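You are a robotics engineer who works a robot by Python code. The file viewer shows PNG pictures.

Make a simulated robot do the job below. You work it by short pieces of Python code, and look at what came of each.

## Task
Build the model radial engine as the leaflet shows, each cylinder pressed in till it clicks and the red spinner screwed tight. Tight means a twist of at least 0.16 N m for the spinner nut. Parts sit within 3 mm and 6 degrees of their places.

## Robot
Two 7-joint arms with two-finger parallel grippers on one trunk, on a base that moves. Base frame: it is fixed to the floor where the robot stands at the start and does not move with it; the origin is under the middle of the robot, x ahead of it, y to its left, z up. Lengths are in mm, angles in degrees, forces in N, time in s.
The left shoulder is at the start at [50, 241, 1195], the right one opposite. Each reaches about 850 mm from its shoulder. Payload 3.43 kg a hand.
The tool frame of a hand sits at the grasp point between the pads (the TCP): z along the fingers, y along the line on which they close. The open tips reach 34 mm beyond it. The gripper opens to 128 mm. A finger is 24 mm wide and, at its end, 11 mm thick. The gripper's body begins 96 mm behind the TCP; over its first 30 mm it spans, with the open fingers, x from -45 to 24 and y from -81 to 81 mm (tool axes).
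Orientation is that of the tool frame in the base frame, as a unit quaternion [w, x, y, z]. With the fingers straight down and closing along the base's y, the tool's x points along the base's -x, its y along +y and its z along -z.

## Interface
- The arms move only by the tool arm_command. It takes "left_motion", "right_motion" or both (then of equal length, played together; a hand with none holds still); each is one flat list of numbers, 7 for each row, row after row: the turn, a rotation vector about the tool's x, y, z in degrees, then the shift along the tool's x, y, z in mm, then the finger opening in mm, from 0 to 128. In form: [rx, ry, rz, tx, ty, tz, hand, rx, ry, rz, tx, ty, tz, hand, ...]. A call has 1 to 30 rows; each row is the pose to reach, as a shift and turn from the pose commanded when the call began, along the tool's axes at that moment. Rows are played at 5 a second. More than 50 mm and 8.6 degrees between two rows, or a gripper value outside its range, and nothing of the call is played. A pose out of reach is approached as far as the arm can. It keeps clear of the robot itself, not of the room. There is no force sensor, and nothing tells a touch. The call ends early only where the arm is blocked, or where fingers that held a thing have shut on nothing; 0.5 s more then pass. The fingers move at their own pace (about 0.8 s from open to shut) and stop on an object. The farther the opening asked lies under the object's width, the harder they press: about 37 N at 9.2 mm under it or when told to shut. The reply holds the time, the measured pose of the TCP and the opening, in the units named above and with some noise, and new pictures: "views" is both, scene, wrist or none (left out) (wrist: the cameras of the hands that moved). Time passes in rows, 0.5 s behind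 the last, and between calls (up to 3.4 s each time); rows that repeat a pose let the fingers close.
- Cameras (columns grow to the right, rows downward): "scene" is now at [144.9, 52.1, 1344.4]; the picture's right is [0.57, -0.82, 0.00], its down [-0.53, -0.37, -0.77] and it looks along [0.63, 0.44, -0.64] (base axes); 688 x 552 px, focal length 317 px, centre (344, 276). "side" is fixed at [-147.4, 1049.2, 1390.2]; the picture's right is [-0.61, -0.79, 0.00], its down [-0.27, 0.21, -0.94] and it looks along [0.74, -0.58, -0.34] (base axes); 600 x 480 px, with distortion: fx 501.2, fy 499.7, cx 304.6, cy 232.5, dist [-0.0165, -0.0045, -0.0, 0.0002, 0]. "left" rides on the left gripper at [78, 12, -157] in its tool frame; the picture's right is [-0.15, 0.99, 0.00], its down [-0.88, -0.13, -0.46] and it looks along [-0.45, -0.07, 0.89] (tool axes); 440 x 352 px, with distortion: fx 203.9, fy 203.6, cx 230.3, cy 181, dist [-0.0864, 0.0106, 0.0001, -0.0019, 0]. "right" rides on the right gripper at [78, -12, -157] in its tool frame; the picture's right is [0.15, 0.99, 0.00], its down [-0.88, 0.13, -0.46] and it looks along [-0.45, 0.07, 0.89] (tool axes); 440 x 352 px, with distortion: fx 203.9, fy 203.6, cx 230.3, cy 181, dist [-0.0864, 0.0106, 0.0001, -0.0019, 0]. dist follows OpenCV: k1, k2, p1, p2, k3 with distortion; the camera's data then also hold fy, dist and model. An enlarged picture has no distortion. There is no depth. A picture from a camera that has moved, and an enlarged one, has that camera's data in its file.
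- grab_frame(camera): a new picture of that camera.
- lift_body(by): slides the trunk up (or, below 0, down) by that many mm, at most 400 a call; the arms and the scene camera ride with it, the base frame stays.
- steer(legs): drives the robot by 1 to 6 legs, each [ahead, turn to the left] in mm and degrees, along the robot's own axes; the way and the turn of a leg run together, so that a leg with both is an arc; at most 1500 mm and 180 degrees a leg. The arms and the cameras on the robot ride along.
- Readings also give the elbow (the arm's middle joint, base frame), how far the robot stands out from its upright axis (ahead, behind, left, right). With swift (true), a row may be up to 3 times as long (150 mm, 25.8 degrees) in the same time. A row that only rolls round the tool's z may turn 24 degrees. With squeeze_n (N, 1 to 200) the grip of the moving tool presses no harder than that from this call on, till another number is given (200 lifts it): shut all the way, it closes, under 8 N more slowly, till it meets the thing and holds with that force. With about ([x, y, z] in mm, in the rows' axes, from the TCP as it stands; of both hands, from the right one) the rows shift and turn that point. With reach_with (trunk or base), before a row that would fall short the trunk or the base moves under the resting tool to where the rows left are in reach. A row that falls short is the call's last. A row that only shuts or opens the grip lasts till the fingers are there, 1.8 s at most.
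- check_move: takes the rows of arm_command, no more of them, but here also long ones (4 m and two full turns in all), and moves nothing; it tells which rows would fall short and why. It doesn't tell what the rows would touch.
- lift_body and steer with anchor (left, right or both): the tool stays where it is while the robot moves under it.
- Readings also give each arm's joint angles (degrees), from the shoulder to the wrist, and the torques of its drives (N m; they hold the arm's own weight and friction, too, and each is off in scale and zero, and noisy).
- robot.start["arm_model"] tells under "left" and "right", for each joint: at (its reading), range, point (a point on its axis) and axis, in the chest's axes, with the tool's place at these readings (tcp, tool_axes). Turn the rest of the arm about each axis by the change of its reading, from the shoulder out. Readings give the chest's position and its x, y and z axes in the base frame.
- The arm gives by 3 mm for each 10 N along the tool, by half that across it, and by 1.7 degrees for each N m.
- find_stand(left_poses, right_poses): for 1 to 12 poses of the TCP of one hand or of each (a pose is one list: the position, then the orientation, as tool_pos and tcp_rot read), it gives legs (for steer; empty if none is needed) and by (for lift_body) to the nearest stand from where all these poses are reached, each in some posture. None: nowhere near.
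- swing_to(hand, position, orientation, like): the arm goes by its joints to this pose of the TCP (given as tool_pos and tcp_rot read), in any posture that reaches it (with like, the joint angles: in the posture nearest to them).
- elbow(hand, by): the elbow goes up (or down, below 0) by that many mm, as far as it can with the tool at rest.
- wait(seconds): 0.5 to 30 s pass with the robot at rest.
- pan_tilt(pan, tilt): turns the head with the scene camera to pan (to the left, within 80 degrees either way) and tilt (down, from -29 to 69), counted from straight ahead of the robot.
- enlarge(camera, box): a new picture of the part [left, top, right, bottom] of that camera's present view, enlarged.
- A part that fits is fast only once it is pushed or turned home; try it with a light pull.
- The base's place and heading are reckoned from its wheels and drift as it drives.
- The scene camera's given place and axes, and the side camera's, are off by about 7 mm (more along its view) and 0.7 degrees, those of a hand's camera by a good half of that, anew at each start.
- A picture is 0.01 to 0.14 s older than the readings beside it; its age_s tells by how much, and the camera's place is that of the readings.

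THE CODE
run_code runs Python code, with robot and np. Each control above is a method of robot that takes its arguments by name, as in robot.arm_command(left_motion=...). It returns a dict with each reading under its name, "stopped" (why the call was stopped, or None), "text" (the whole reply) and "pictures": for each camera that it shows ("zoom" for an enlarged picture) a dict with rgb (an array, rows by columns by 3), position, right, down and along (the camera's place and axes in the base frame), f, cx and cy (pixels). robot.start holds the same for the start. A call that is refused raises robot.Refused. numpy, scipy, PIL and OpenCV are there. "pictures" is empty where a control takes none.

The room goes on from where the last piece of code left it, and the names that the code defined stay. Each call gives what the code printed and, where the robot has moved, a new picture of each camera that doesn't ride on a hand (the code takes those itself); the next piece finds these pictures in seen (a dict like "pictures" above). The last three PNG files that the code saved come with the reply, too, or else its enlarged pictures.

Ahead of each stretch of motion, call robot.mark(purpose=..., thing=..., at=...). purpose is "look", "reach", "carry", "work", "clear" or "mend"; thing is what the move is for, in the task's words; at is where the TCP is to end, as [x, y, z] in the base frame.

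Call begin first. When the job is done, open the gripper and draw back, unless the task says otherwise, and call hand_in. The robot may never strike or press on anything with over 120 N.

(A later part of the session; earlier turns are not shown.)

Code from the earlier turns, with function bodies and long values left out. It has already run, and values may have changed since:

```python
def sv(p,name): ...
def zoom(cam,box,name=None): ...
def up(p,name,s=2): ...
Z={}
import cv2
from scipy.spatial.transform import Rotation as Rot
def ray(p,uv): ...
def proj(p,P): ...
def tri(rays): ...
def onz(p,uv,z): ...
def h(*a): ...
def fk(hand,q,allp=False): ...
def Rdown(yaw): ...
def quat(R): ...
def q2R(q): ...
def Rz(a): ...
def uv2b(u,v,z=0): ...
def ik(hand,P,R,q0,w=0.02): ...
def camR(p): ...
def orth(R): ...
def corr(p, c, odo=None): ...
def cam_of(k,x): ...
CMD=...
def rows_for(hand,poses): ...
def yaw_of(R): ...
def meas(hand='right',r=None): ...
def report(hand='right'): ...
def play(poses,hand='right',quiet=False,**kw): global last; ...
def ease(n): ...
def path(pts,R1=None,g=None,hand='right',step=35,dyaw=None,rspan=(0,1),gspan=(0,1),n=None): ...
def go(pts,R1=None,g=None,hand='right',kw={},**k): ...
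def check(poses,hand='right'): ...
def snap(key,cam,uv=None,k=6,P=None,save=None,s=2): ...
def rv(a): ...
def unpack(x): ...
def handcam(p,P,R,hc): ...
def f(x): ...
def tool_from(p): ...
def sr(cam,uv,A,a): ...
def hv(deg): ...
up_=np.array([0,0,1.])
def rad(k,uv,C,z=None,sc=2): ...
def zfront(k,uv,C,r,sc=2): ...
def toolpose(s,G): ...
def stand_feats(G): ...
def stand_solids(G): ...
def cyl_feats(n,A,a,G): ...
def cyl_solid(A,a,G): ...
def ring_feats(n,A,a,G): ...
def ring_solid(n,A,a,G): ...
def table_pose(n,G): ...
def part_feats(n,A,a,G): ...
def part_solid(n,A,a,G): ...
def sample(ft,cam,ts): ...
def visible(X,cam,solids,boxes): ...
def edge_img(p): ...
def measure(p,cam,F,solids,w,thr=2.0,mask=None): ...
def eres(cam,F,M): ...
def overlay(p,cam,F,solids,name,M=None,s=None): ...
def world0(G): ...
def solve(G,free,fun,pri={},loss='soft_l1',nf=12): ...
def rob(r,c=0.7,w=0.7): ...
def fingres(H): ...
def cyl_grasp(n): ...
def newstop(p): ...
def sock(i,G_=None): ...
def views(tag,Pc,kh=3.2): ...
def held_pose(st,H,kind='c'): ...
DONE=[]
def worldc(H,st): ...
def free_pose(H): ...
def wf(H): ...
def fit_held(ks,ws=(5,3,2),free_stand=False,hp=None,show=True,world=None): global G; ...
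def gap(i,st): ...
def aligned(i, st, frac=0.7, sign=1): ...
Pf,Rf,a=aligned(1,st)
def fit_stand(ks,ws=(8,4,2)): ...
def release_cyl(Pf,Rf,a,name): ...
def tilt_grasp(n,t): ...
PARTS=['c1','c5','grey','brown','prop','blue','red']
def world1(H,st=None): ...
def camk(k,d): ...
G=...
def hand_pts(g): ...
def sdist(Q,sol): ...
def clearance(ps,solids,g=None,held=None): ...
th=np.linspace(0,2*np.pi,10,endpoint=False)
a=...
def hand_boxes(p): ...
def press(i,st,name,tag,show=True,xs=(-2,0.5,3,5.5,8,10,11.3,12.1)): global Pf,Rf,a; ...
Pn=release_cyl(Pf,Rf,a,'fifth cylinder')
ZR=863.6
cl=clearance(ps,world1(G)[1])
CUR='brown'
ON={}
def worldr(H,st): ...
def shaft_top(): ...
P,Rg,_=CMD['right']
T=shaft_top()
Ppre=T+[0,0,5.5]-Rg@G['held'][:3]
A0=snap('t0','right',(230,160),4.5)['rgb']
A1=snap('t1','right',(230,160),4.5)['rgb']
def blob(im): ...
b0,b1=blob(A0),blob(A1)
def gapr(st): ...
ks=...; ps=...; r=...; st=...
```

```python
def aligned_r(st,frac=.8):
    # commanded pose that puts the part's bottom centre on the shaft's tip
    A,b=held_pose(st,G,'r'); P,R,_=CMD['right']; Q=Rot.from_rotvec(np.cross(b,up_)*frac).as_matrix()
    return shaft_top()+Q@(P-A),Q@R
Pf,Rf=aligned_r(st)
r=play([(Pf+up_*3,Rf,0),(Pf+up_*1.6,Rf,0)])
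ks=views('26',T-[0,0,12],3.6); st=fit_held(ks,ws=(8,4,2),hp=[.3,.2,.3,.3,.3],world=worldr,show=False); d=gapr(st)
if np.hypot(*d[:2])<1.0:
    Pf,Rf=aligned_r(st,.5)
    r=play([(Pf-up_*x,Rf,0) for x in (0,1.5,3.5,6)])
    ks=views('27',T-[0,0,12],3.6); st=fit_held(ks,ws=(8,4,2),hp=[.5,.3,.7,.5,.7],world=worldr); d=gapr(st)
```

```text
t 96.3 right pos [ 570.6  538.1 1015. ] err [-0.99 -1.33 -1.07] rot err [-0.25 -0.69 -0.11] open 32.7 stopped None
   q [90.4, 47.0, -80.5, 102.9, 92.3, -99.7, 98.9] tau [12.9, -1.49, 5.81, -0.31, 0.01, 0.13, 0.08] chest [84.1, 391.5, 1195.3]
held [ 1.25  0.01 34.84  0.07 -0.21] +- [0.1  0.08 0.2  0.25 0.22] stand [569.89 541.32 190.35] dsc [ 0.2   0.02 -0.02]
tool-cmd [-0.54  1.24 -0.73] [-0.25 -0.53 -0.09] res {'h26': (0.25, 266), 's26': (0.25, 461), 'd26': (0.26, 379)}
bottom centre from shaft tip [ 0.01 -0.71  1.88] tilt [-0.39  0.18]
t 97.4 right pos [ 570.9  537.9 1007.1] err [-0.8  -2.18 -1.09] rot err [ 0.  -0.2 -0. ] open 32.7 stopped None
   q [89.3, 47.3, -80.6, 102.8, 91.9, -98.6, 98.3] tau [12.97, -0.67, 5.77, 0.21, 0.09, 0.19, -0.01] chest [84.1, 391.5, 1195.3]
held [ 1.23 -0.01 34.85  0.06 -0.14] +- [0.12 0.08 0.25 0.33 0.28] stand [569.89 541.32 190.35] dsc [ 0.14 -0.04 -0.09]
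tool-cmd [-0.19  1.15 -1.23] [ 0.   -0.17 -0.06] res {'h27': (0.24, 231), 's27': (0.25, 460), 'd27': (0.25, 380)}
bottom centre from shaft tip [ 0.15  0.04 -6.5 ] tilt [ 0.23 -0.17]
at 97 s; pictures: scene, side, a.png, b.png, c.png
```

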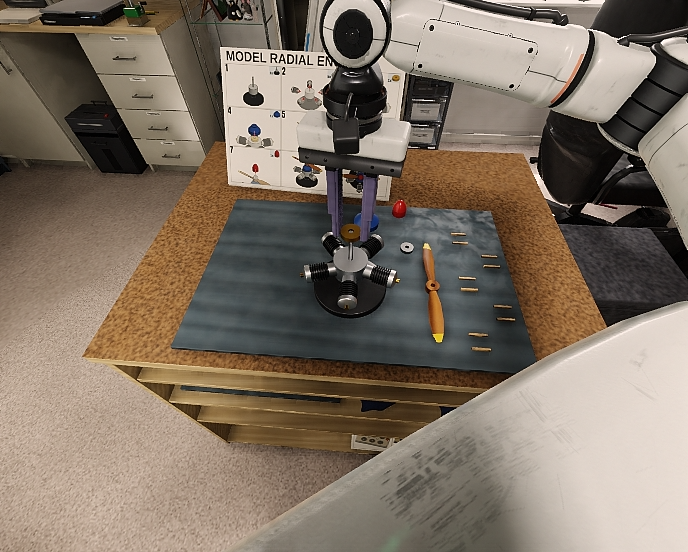

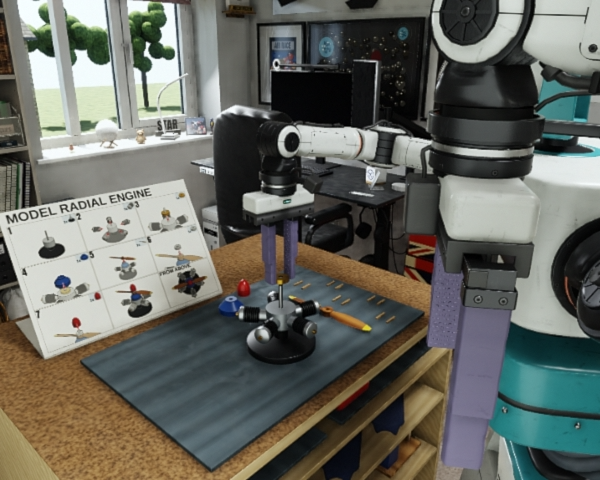

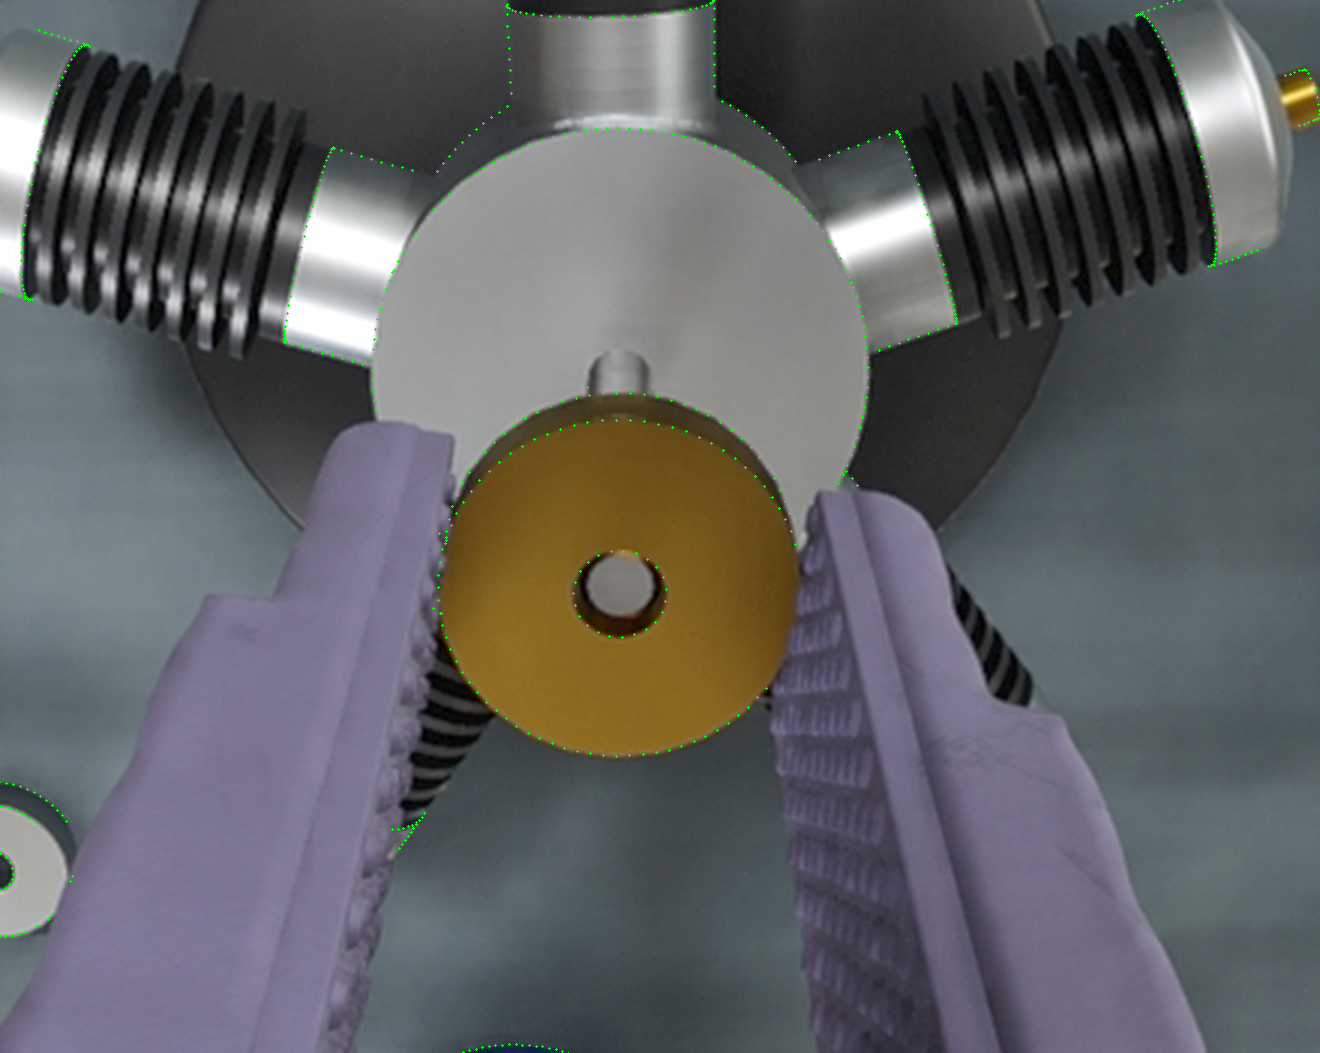

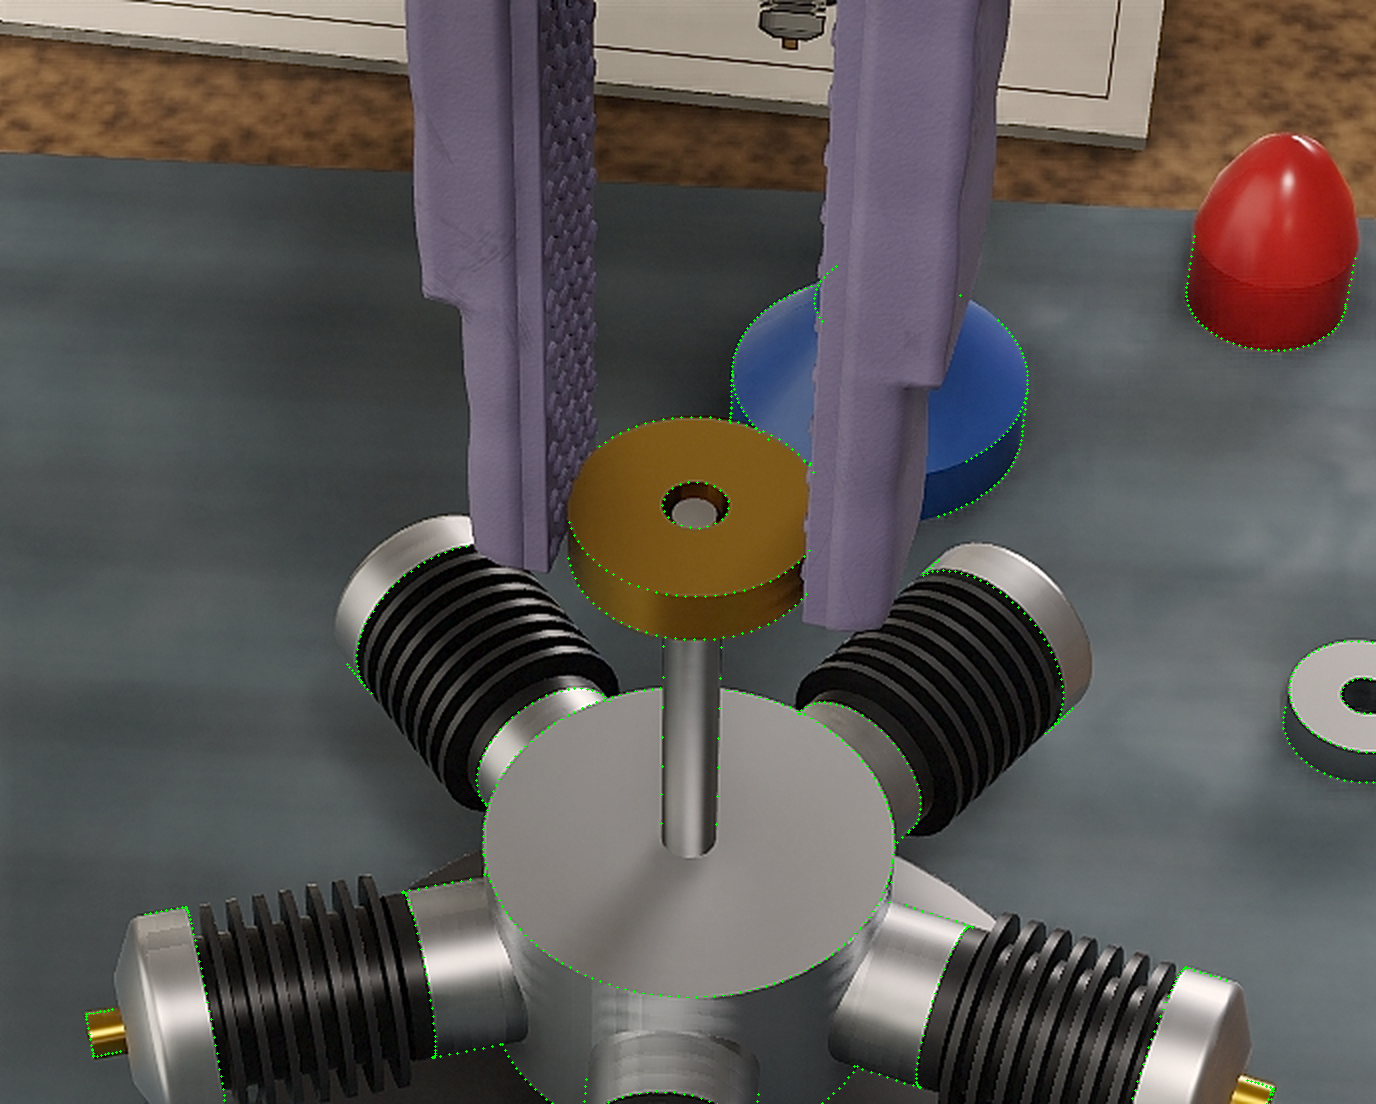

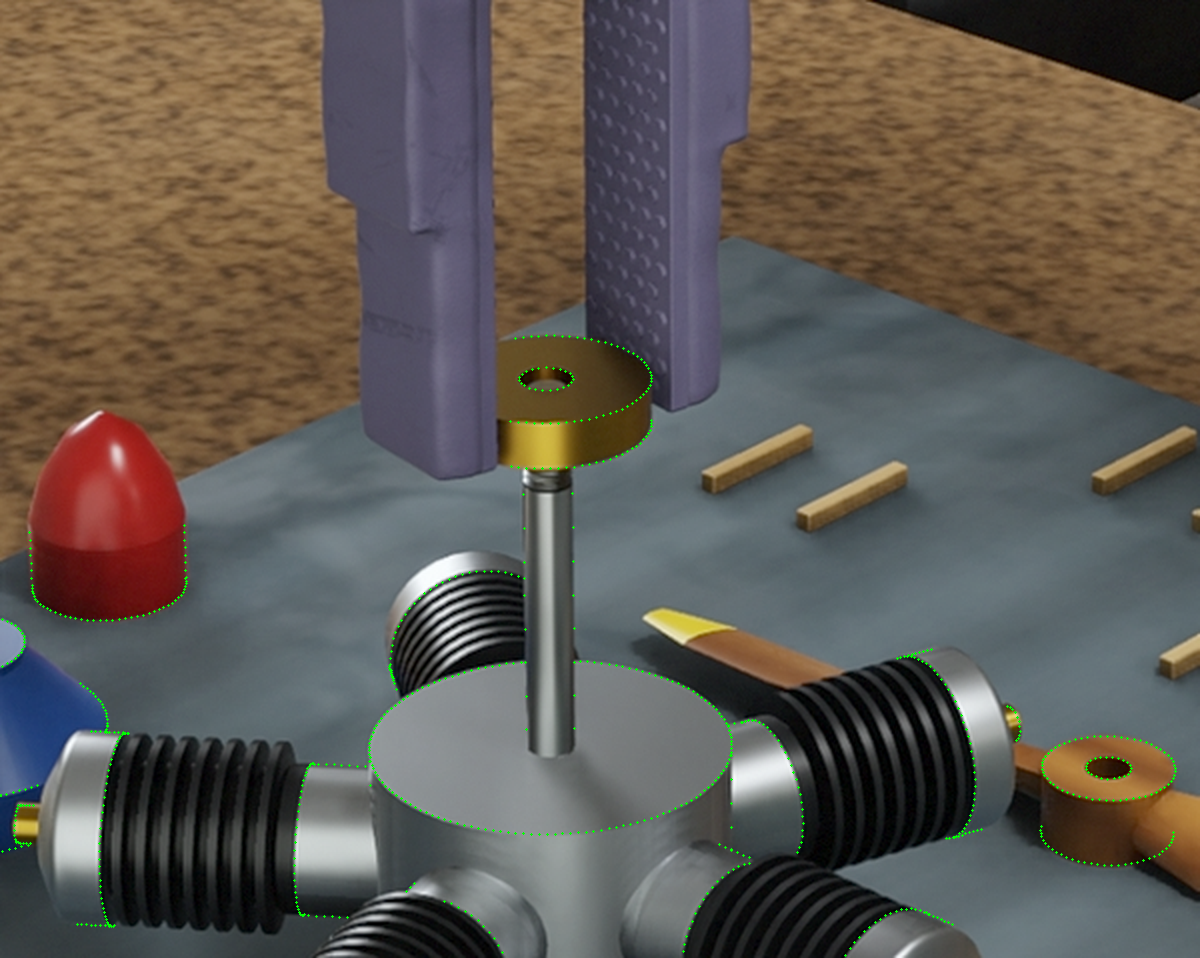

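```python
Pf,Rf=aligned_r(st,0)
r=go([Pf-up_*65.8],step=9)
ks=views('28',T-[0,0,55],3.6); st=fit_held(ks,ws=(8,4,2),hp=[.5,.3,.7,.5,.7],world=worldr,show=False); d=gapr(st)
up(Z['d28'],'a.png',1.5)
```

```text
t 99.1 right pos [570.9 538.6 948.5] err [-0.64 -1.44 -0.39] rot err [ 0.  -0.2 -0. ] open 32.7 stopped None
   q [85.2, 48.0, -85.3, 103.5, 87.5, -91.6, 98.1] tau [12.85, -0.2, 5.86, 0.18, 0.02, 0.03, 0.11] chest [84.2, 391.3, 1193.2]
held [ 1.32 -0.05 34.7   0.05 -0.  ] +- [0.12 0.07 0.23 0.35 0.34] stand [569.89 541.32 190.35] dsc [ 0.24  0.03 -0.13]
tool-cmd [ 0.19  0.8  -0.39] [ 0.   -0.12  0.  ] res {'h28': (0.25, 240), 's28': (0.25, 475), 'd28': (0.25, 437)}
bottom centre from shaft tip [  0.26  -0.39 -64.8 ] tilt [ 0.42 -0.18]
at 99 s; pictures: scene, side, a.png
```

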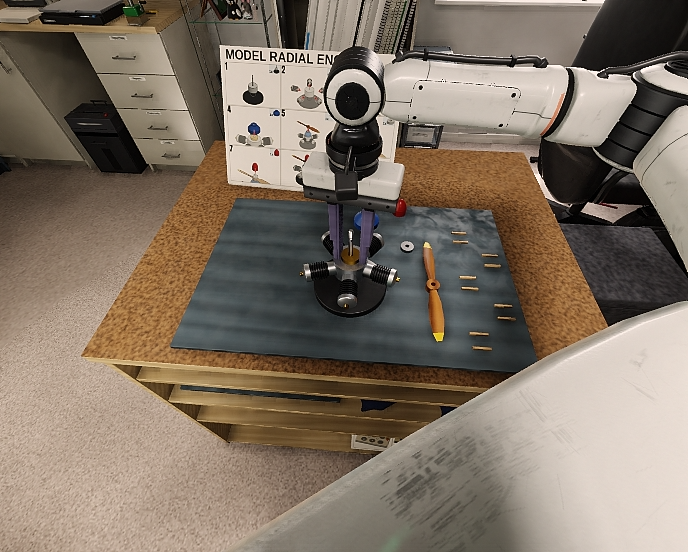

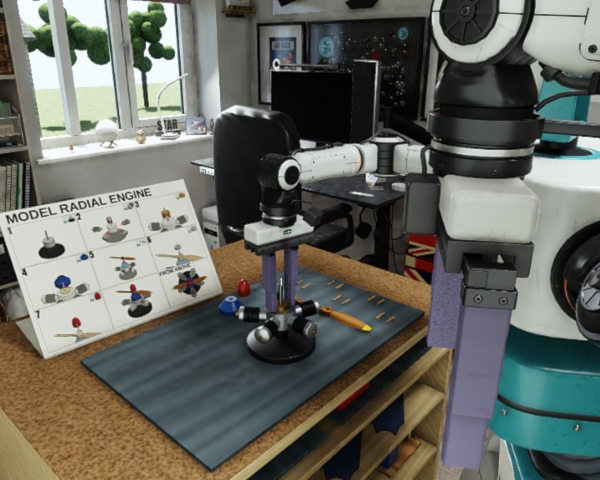

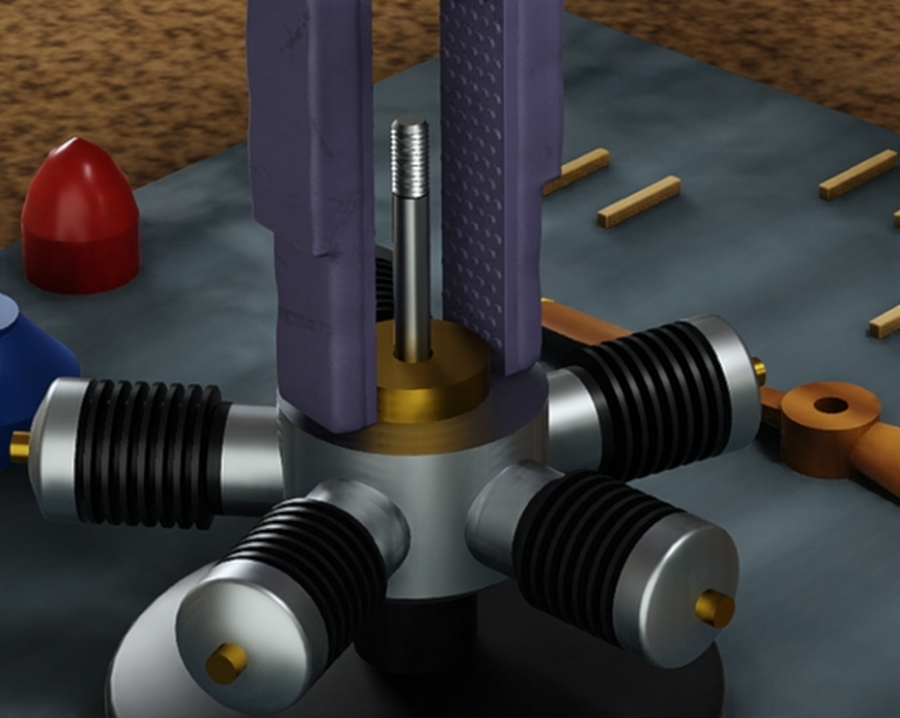

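```python
Pn,Rn,_=CMD['right']
robot.mark(purpose='clear',thing='brown washer',at=Pn.tolist())
play([(Pn,Rn,50)],quiet=True); ON['brown']=0.; CUR=None
P=np.r_[G['blue'][:2],ZR+.4]+[-.8,-.3,0]; Rg=Rdown(180)
ps=path([Pn+[10,0,14],Pn+[85,3,22],P+[-22,-1,58],P+[0,0,24],P],Rg,g=70,step=28)
cl=clearance(ps,worldr(G,None)[1]); print(len(ps),cl); check(ps)
assert min(cl[2:])>5
robot.mark(purpose='reach',thing='blue cone',at=P.tolist())
r=play(ps+[(P,Rg,0)])
CUR='blue'; PARTS.remove('blue')
G['held']=np.array([0,0,P[2]-G['zm'][0],0,0.])
ks=views('29',P-[0,0,20],3.6); st=fit_held(ks,ws=(10,5,2),hp=[1.5,.3,1.5,.5,.5],world=worldr,show=False)
print(held_pose(st,G,'r'))
if not r['stopped'] and 53<r['right_opening']<57:
    Ppre=T+[0.3,-1.3,6.5]-Rg@G['held'][:3]
    robot.mark(purpose='carry',thing='blue cone',at=(Ppre-[0,0,70.5]).tolist())
    ps=path([P+[0,0,25],P+[-30,-1,110],Ppre+[50,2,12],Ppre+[4,0,8],Ppre],step=28)
    print(clearance(ps,worldr(G,None)[1],56,np.array([[28*np.cos(t),28*np.sin(t),35] for t in th]+[[0,0,35]])))
    r=play(ps)
    if not r['stopped']:
        ks=views('30',T,3.0); st=fit_held(ks,ws=(10,5,2),hp=[.5,.3,.7,.5,.7],world=worldr); gapr(st)
```

```text
9 [6, 11, 25, 27, 32, 39, 20, 6, 7]
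every row is in reach
t 103.3 right pos [752.4 546.7 864.6] err [-0.66 -2.33  0.6 ] rot err [ 0.    0.   -0.11] open 55.4 stopped None
   q [77.8, 35.8, -85.2, 52.9, 83.4, -82.0, 59.8] tau [15.1, -0.38, 4.09, 0.48, 0.17, 0.1, -0.04] chest [83.8, 390.8, 1198.3]
held [-0.21 -0.02 35.5   0.17 -0.04] +- [0.12 0.07 0.26 0.17 0.19] stand [569.89 541.32 190.35] dsc [-0.01  0.03  0.02]
tool-cmd [0.53 0.19 0.57] [ 0.   -0.05 -0.08] res {'h29': (0.22, 136), 's29': (0.26, 408), 'd29': (0.26, 325)}
(array([753.83, 549.19, 829.07]), array([-0.,  0.,  1.]))
[36, 37, 49, 66, 64, 64, 60, 33, 18, 15, 7]
t 105.9 right pos [ 570.   539.7 1021.5] err [ 0.02 -0.34  0.88] rot err [ 0.    0.   -0.11] open 55.4 stopped None
   q [92.0, 47.1, -81.3, 102.9, 93.5, -99.6, 99.0] tau [13.02, -1.49, 6.05, -0.68, 0.18, 0.17, 0.02] chest [84.6, 391.5, 1195.2]
held [ 0.01 -0.01 35.15  0.11 -0.03] +- [0.12 0.08 0.23 0.17 0.19] stand [569.89 541.32 190.35] dsc [0.06 0.07 0.02]
tool-cmd [-0.04  0.93  0.34] [ 0.   -0.11 -0.08] res {'h30': (0.26, 297), 's30': (0.25, 480), 'd30': (0.25, 427)}
bottom centre from shaft tip [ 0.11 -0.36  7.19] tilt [-0.15  0.11]
at 106 s; pictures: scene, side, a.png, b.png, c.png
```

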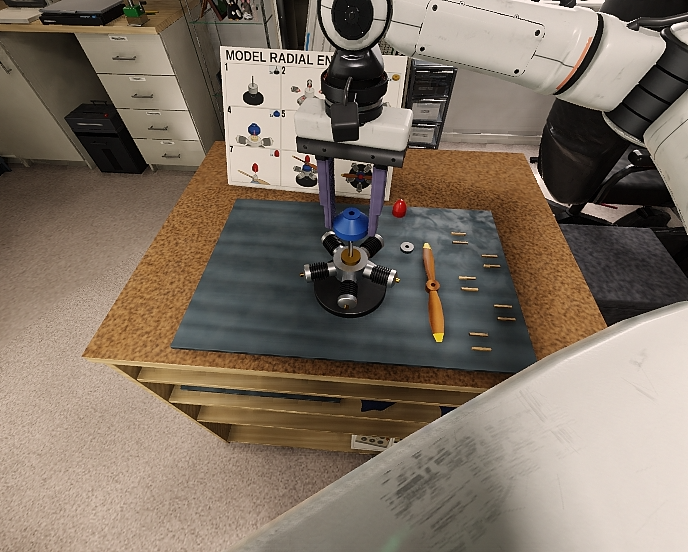

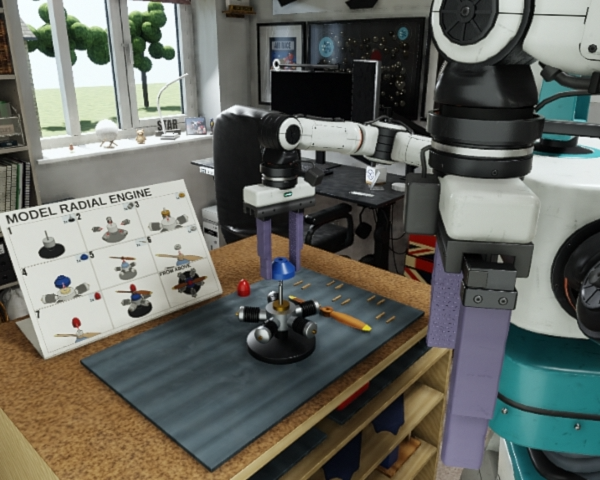

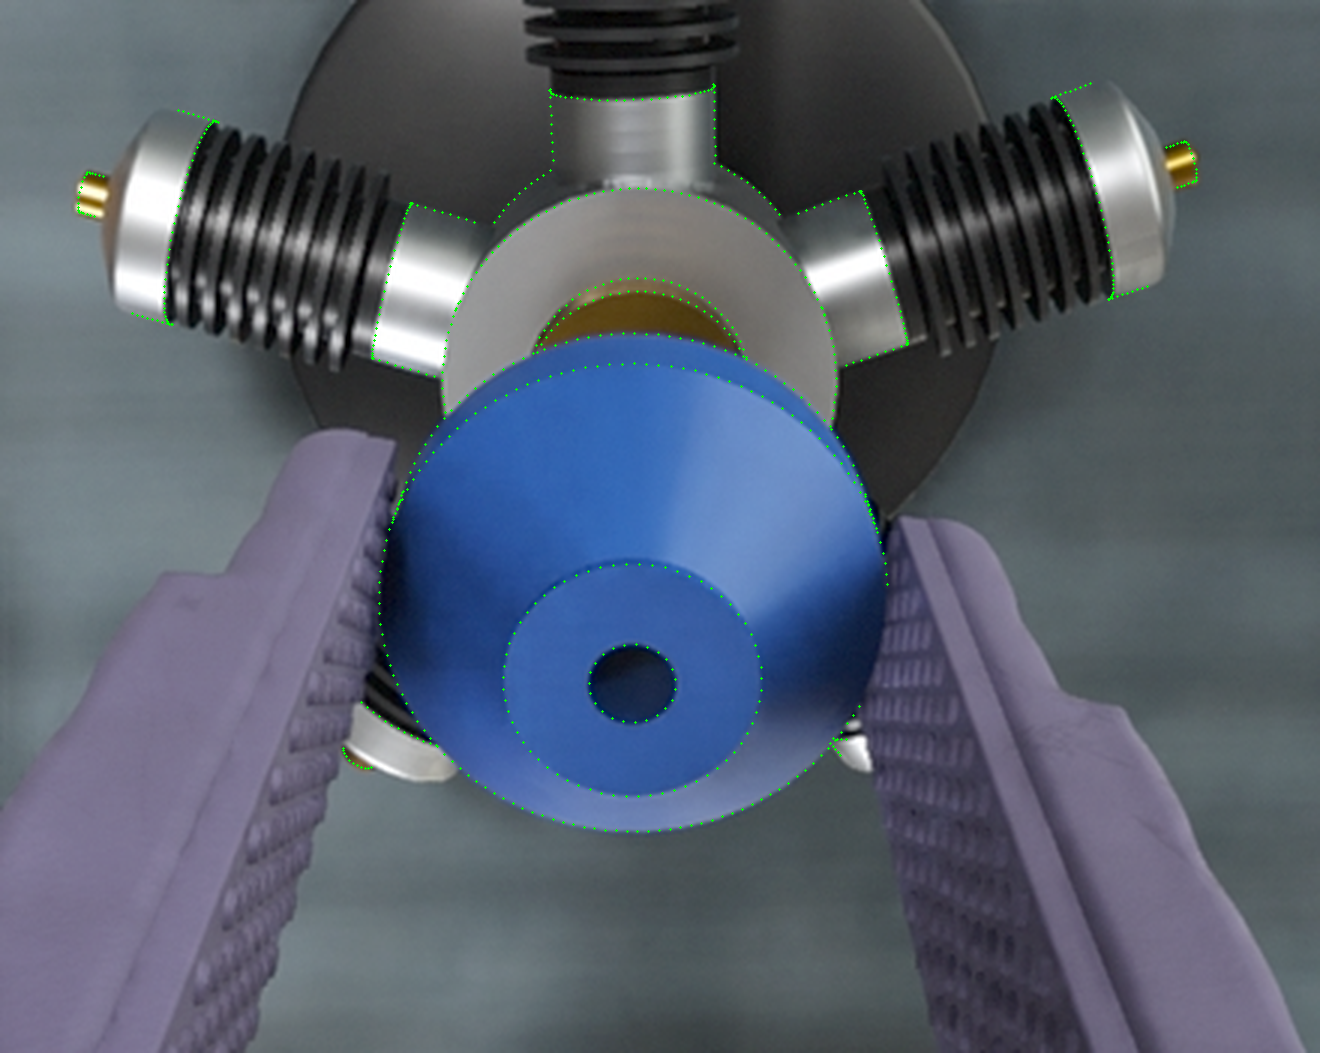

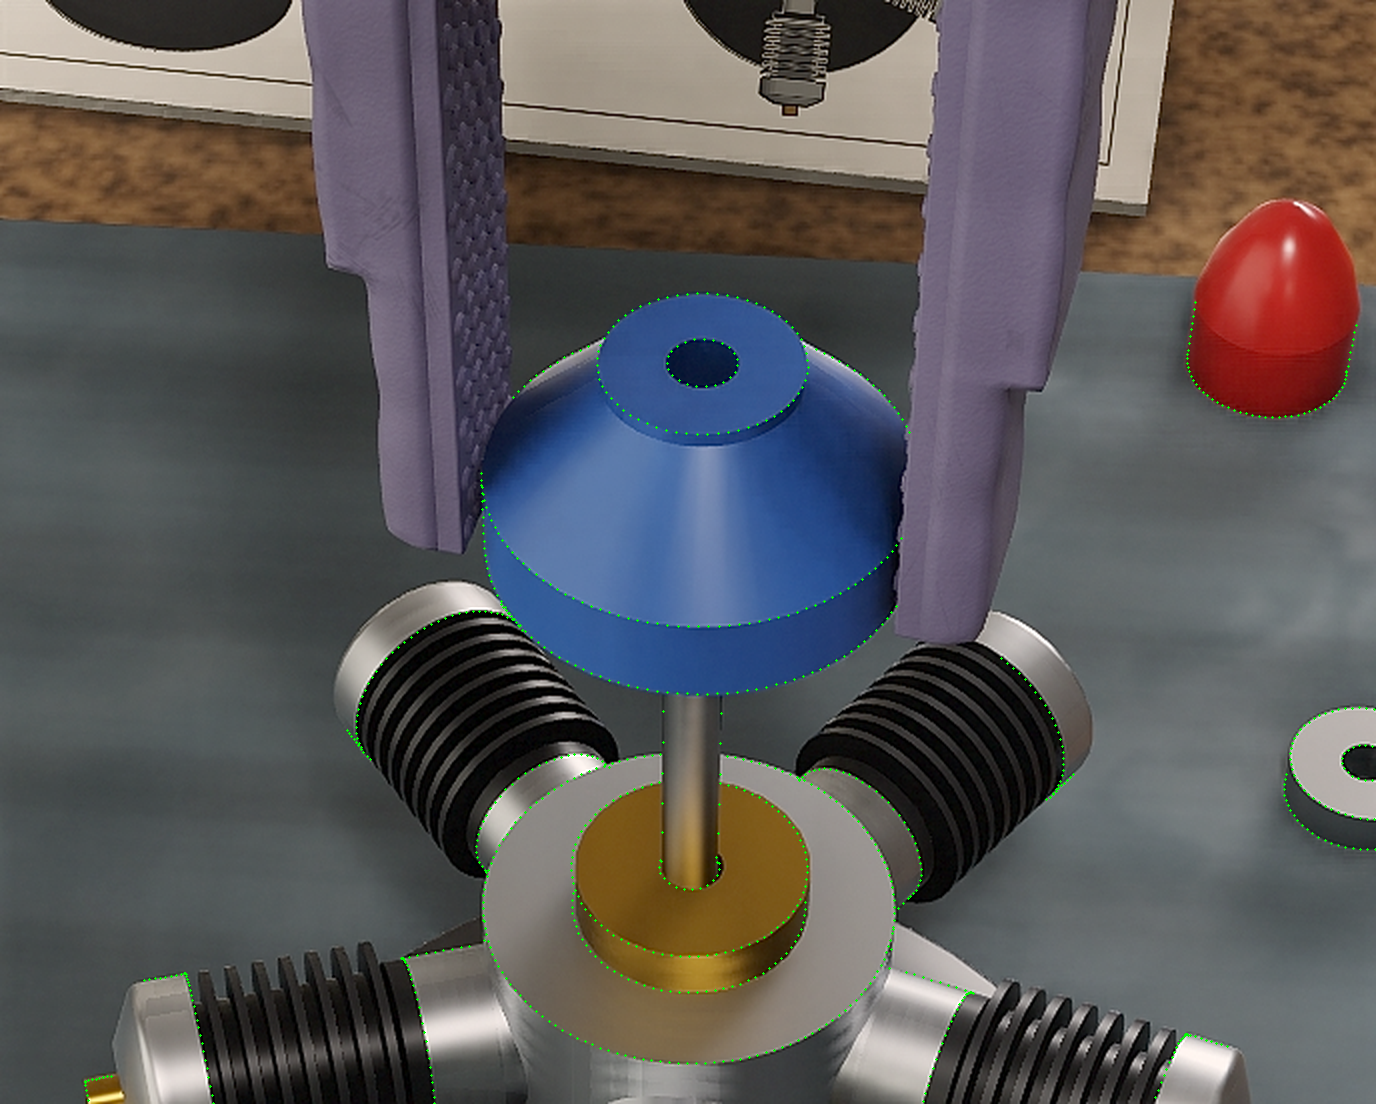

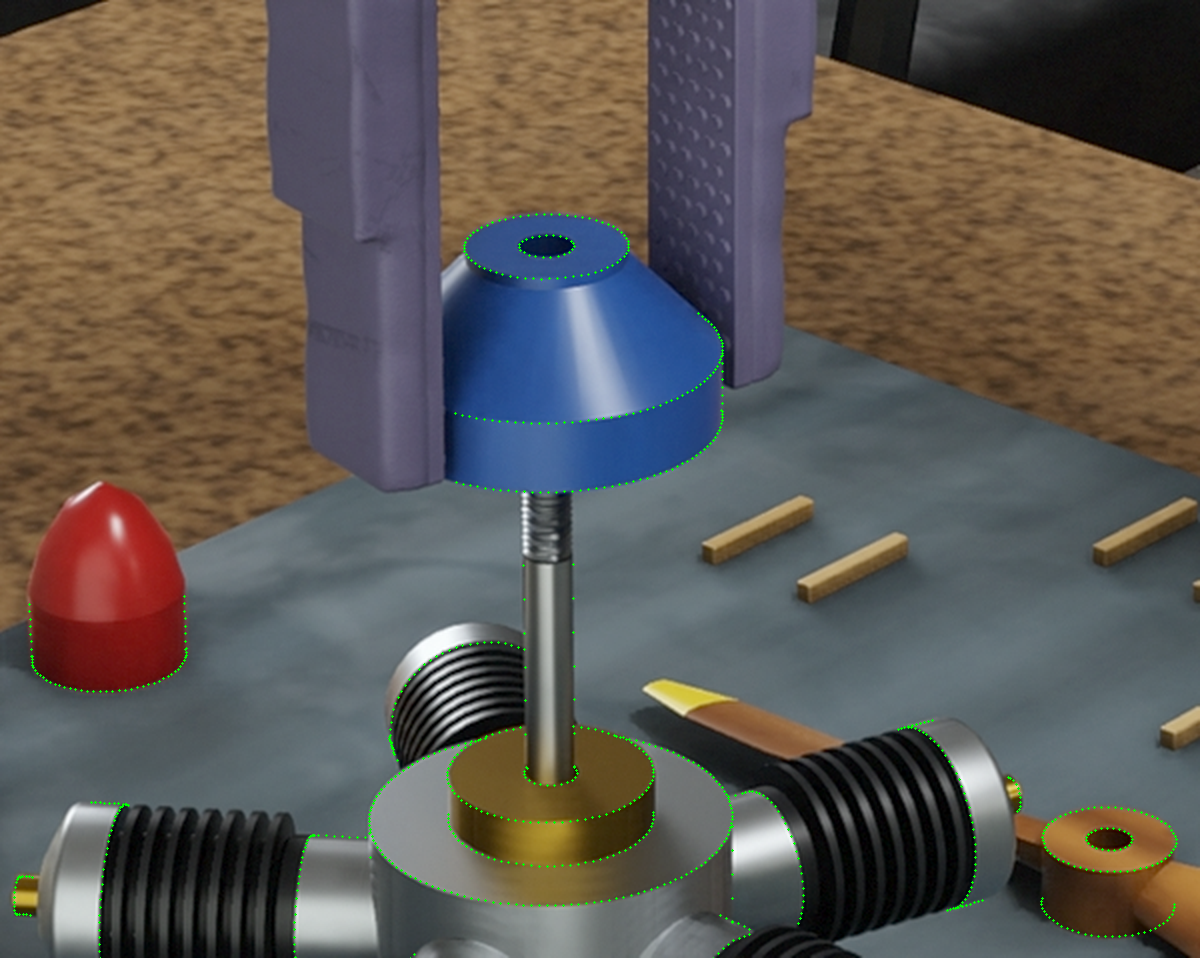

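```python
Pf,Rf=aligned_r(st,.5)
r=play([(Pf-up_*x,Rf,0) for x in (-4,-.5,3,6.5,9.5,12.5,15)])
ks=views('31',T-[0,0,10],3.0); st=fit_held(ks,ws=(8,4,2),hp=[.5,.3,.7,.5,.7],world=worldr,show=False); d=gapr(st)
if not r['stopped'] and d[2]<-14 and abs(G['held'][2]-35.15)<.7:
    Pf,Rf=aligned_r(st,0)
    r=go([Pf-up_*65.8+[0,.3,0]],step=8)
    ks=views('32',T-[0,0,45],3.0); st=fit_held(ks,ws=(8,4,2),hp=[.5,.3,.7,.5,.7],world=worldr); d=gapr(st)
```

```text
t 107.5 right pos [568.1 537.2 998.1] err [-1.81 -3.17 -0.33] rot err [-0.06 -0.07  0.  ] open 55.4 stopped None
   q [89.6, 47.4, -82.2, 103.6, 91.4, -97.3, 98.9] tau [12.84, -0.77, 6.04, 0.01, 0.0, 0.15, 0.03] chest [84.4, 391.5, 1195.2]
held [-0.01  0.05 35.13  0.09 -0.05] +- [0.11 0.08 0.22 0.17 0.19] stand [569.89 541.32 190.35] dsc [0.12 0.06 0.07]
tool-cmd [-0.54  0.78  0.03] [-0.03 -0.12 -0.03] res {'h31': (0.24, 308), 's31': (0.25, 456), 'd31': (0.26, 464)}
bottom centre from shaft tip [ -0.49  -0.1  -15.29] tilt [-0.1   0.06]
t 109.2 right pos [570.5 540.2 948.2] err [ 0.1  -0.57  0.28] rot err [-0.17 -0.07  0.  ] open 55.4 stopped None
   q [84.2, 47.7, -84.3, 103.7, 86.4, -92.3, 98.5] tau [10.78, -1.29, 4.63, -0.21, -0.05, 0.21, 0.05] chest [84.4, 391.3, 1194.9]
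held [-0.06 -0.05 35.11  0.11  0.  ] +- [0.11 0.08 0.2  0.18 0.21] stand [569.89 541.32 190.35] dsc [ 0.19  0.08 -0.05]
tool-cmd [0.02 0.73 0.81] [-0.04 -0.08  0.  ] res {'h32': (0.25, 289), 's32': (0.25, 388), 'd32': (0.25, 398)}
bottom centre from shaft tip [  0.59   0.15 -65.  ] tilt [-0.01  0.09]
at 109 s; pictures: scene, side, a.png, b.png, c.png
```

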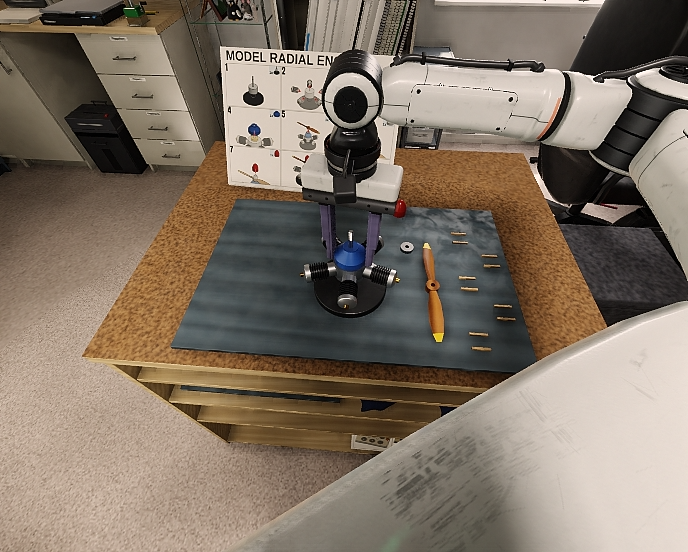

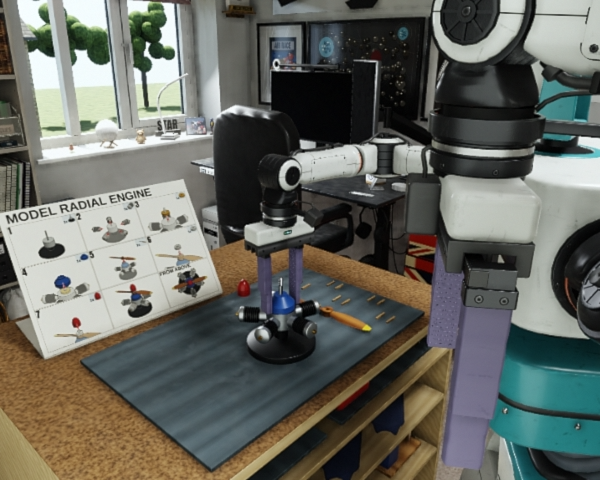

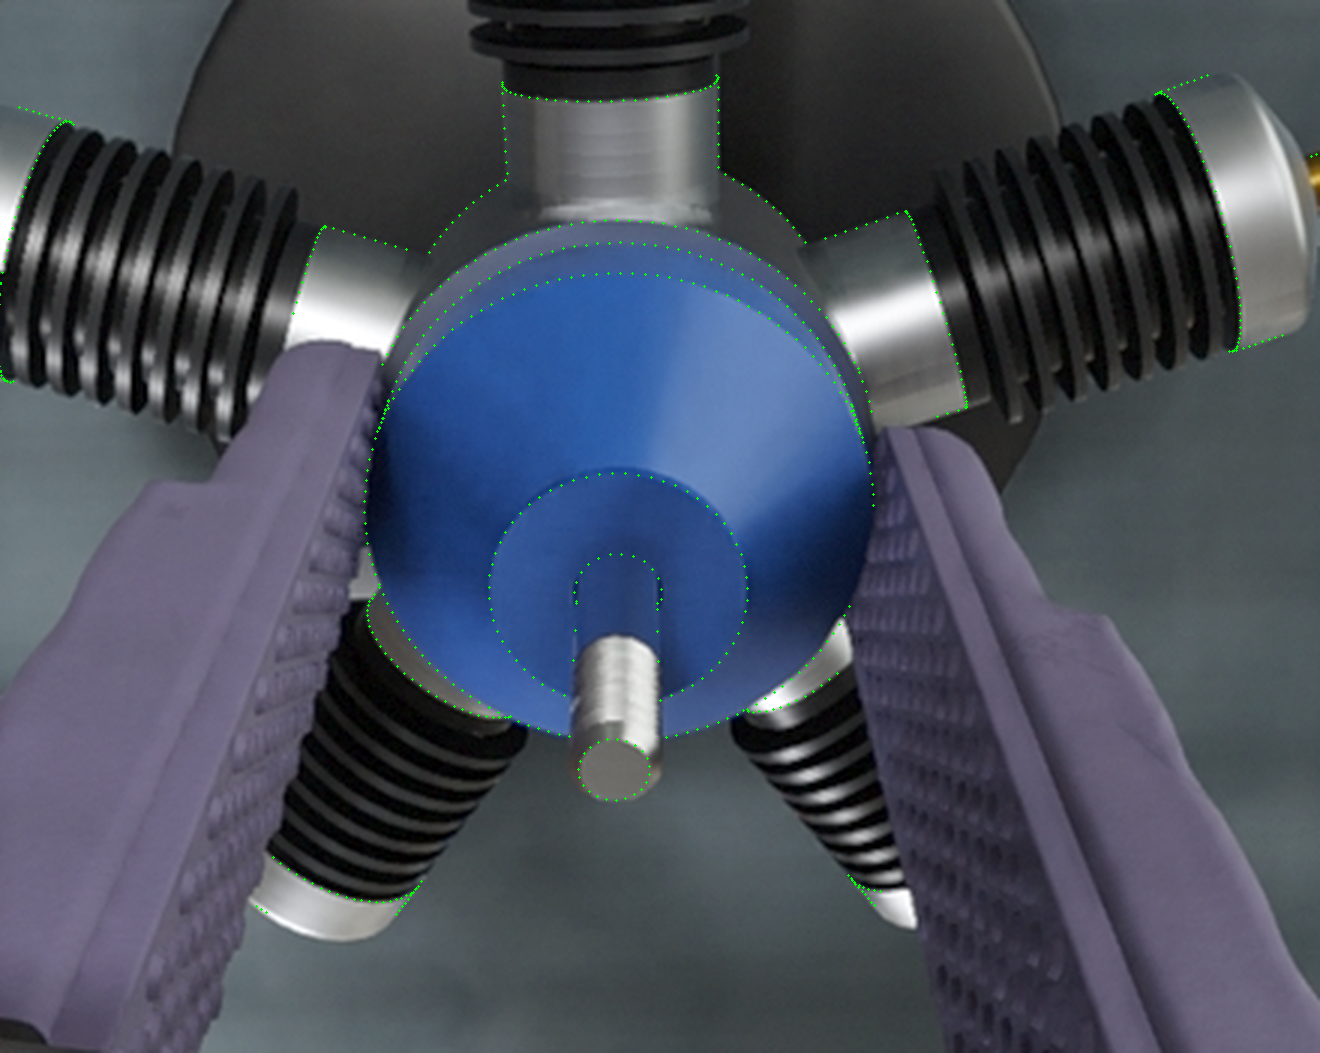

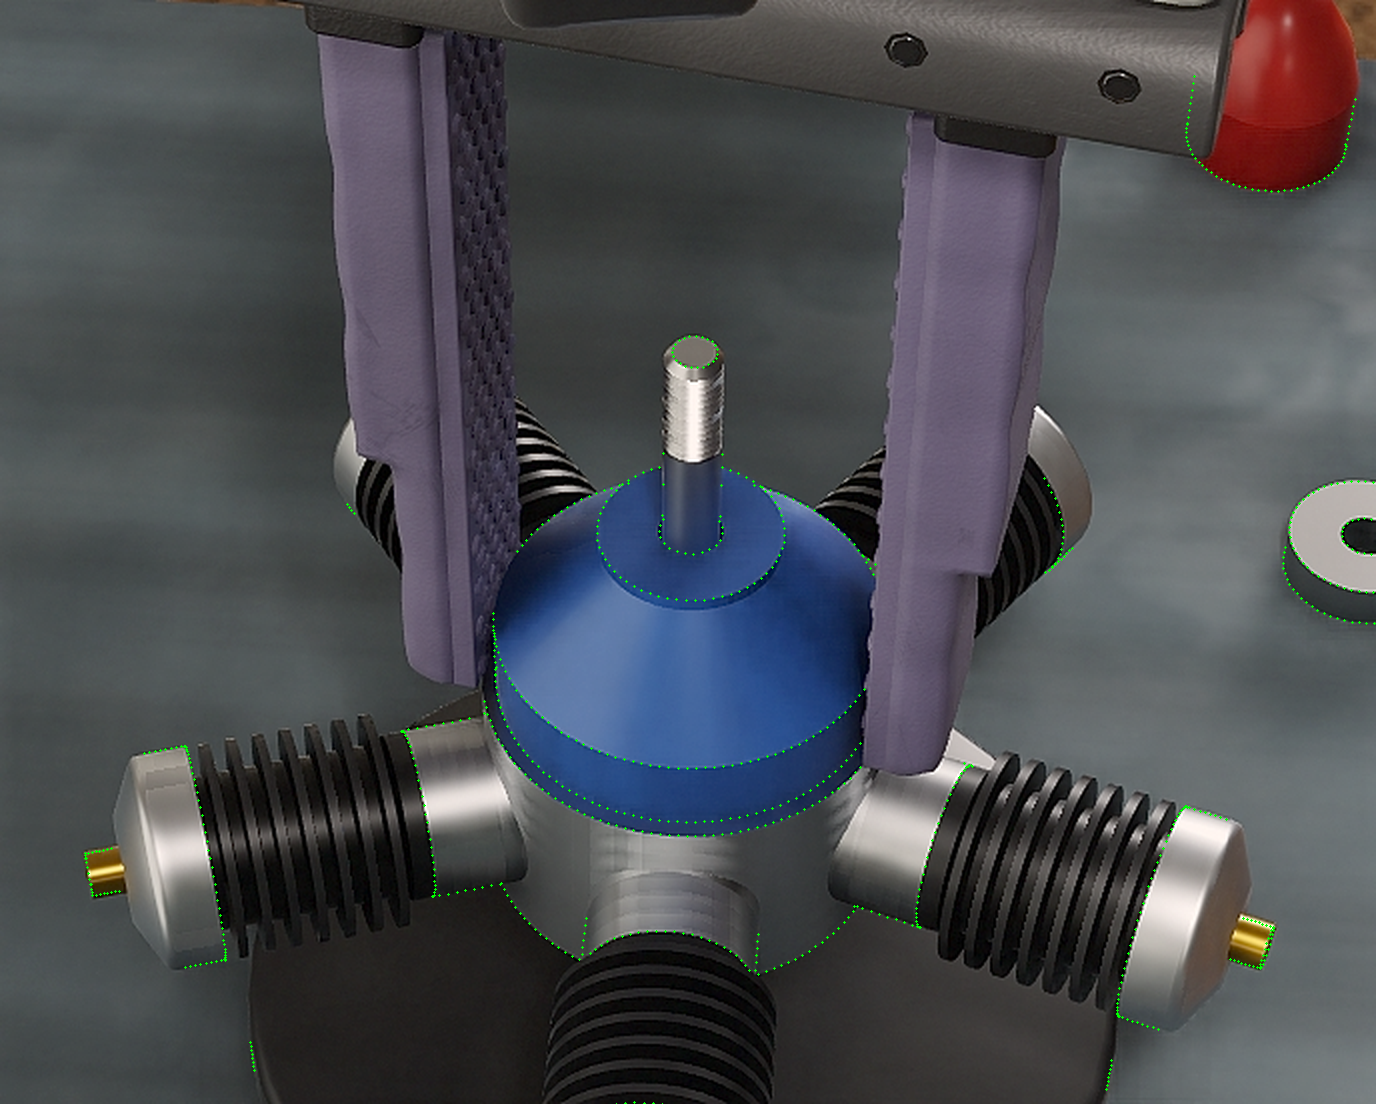

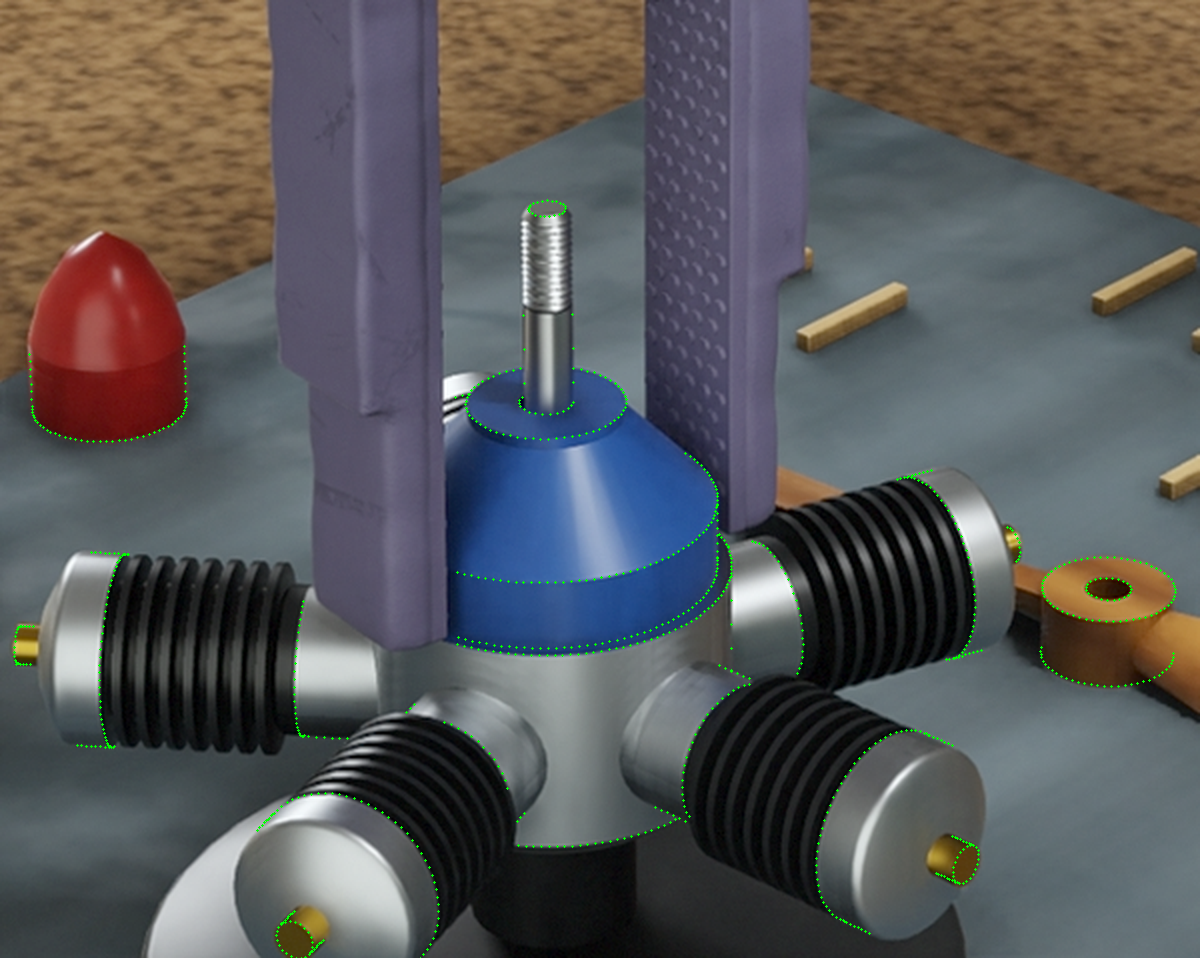

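```python
Pn,Rn,_=CMD['right']
robot.mark(purpose='clear',thing='blue cone',at=Pn.tolist())
play([(Pn,Rn,70)],quiet=True); ON.pop('brown'); ON['blue']=0.; CUR=None
P=np.r_[G['prop'][:2],ZR+1.2]+[-.5,0,0]; Rg=Rdown(191.2)
ps=path([Pn+[12,-1,25],Pn+[40,-14,38],P+[6,45,85],P+[0,2,35],P],Rg,g=42,gspan=(.3,.7),rspan=(.2,.8),step=28)
cl=clearance(ps,worldr(G,None)[1]); print(len(ps),cl)
assert min(cl[1:])>5
robot.mark(purpose='reach',thing='propeller',at=P.tolist())
r=play(ps+[(P,Rg,0)])
CUR='prop'; PARTS.remove('prop')
G['held']=np.array([0,0,P[2]-G['zm'][0],0,0.])
ks=views('33',P-[0,0,25],3.6); st=fit_held(ks,ws=(10,5,2),hp=[1.5,.3,1.5,.5,.5],world=worldr)
print(held_pose(st,G,'r'))
```

```text
10 [6, 9, 16, 12, 14, 24, 23, 22, 8, 8]
t 113.7 right pos [606.2 384.7 864.1] err [ 1.4  -2.05 -0.7 ] rot err [-0.1  -0.13 -0.06] open 24.3 stopped None
   q [71.9, 74.9, -87.9, 115.1, 78.9, -78.2, 72.8] tau [8.69, 1.71, 5.26, 1.14, 0.09, 0.12, 0.04] chest [84.6, 391.4, 1196.7]
held [ 0.06 -0.04 36.04  0.03  0.07] +- [0.24 0.12 0.51 0.41 0.4 ] stand [569.89 541.32 190.35] dsc [0.01 0.13 0.03]
tool-cmd [ 0.76 -0.38  0.15] [-0.07 -0.1  -0.07] res {'h33': (0.22, 56), 's33': (0.25, 120), 'd33': (0.27, 190)}
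(array([605.57, 386.27, 828.9 ]), array([-0.,  0.,  1.]))
at 114 s; pictures: scene, side, a.png, b.png, c.png
```

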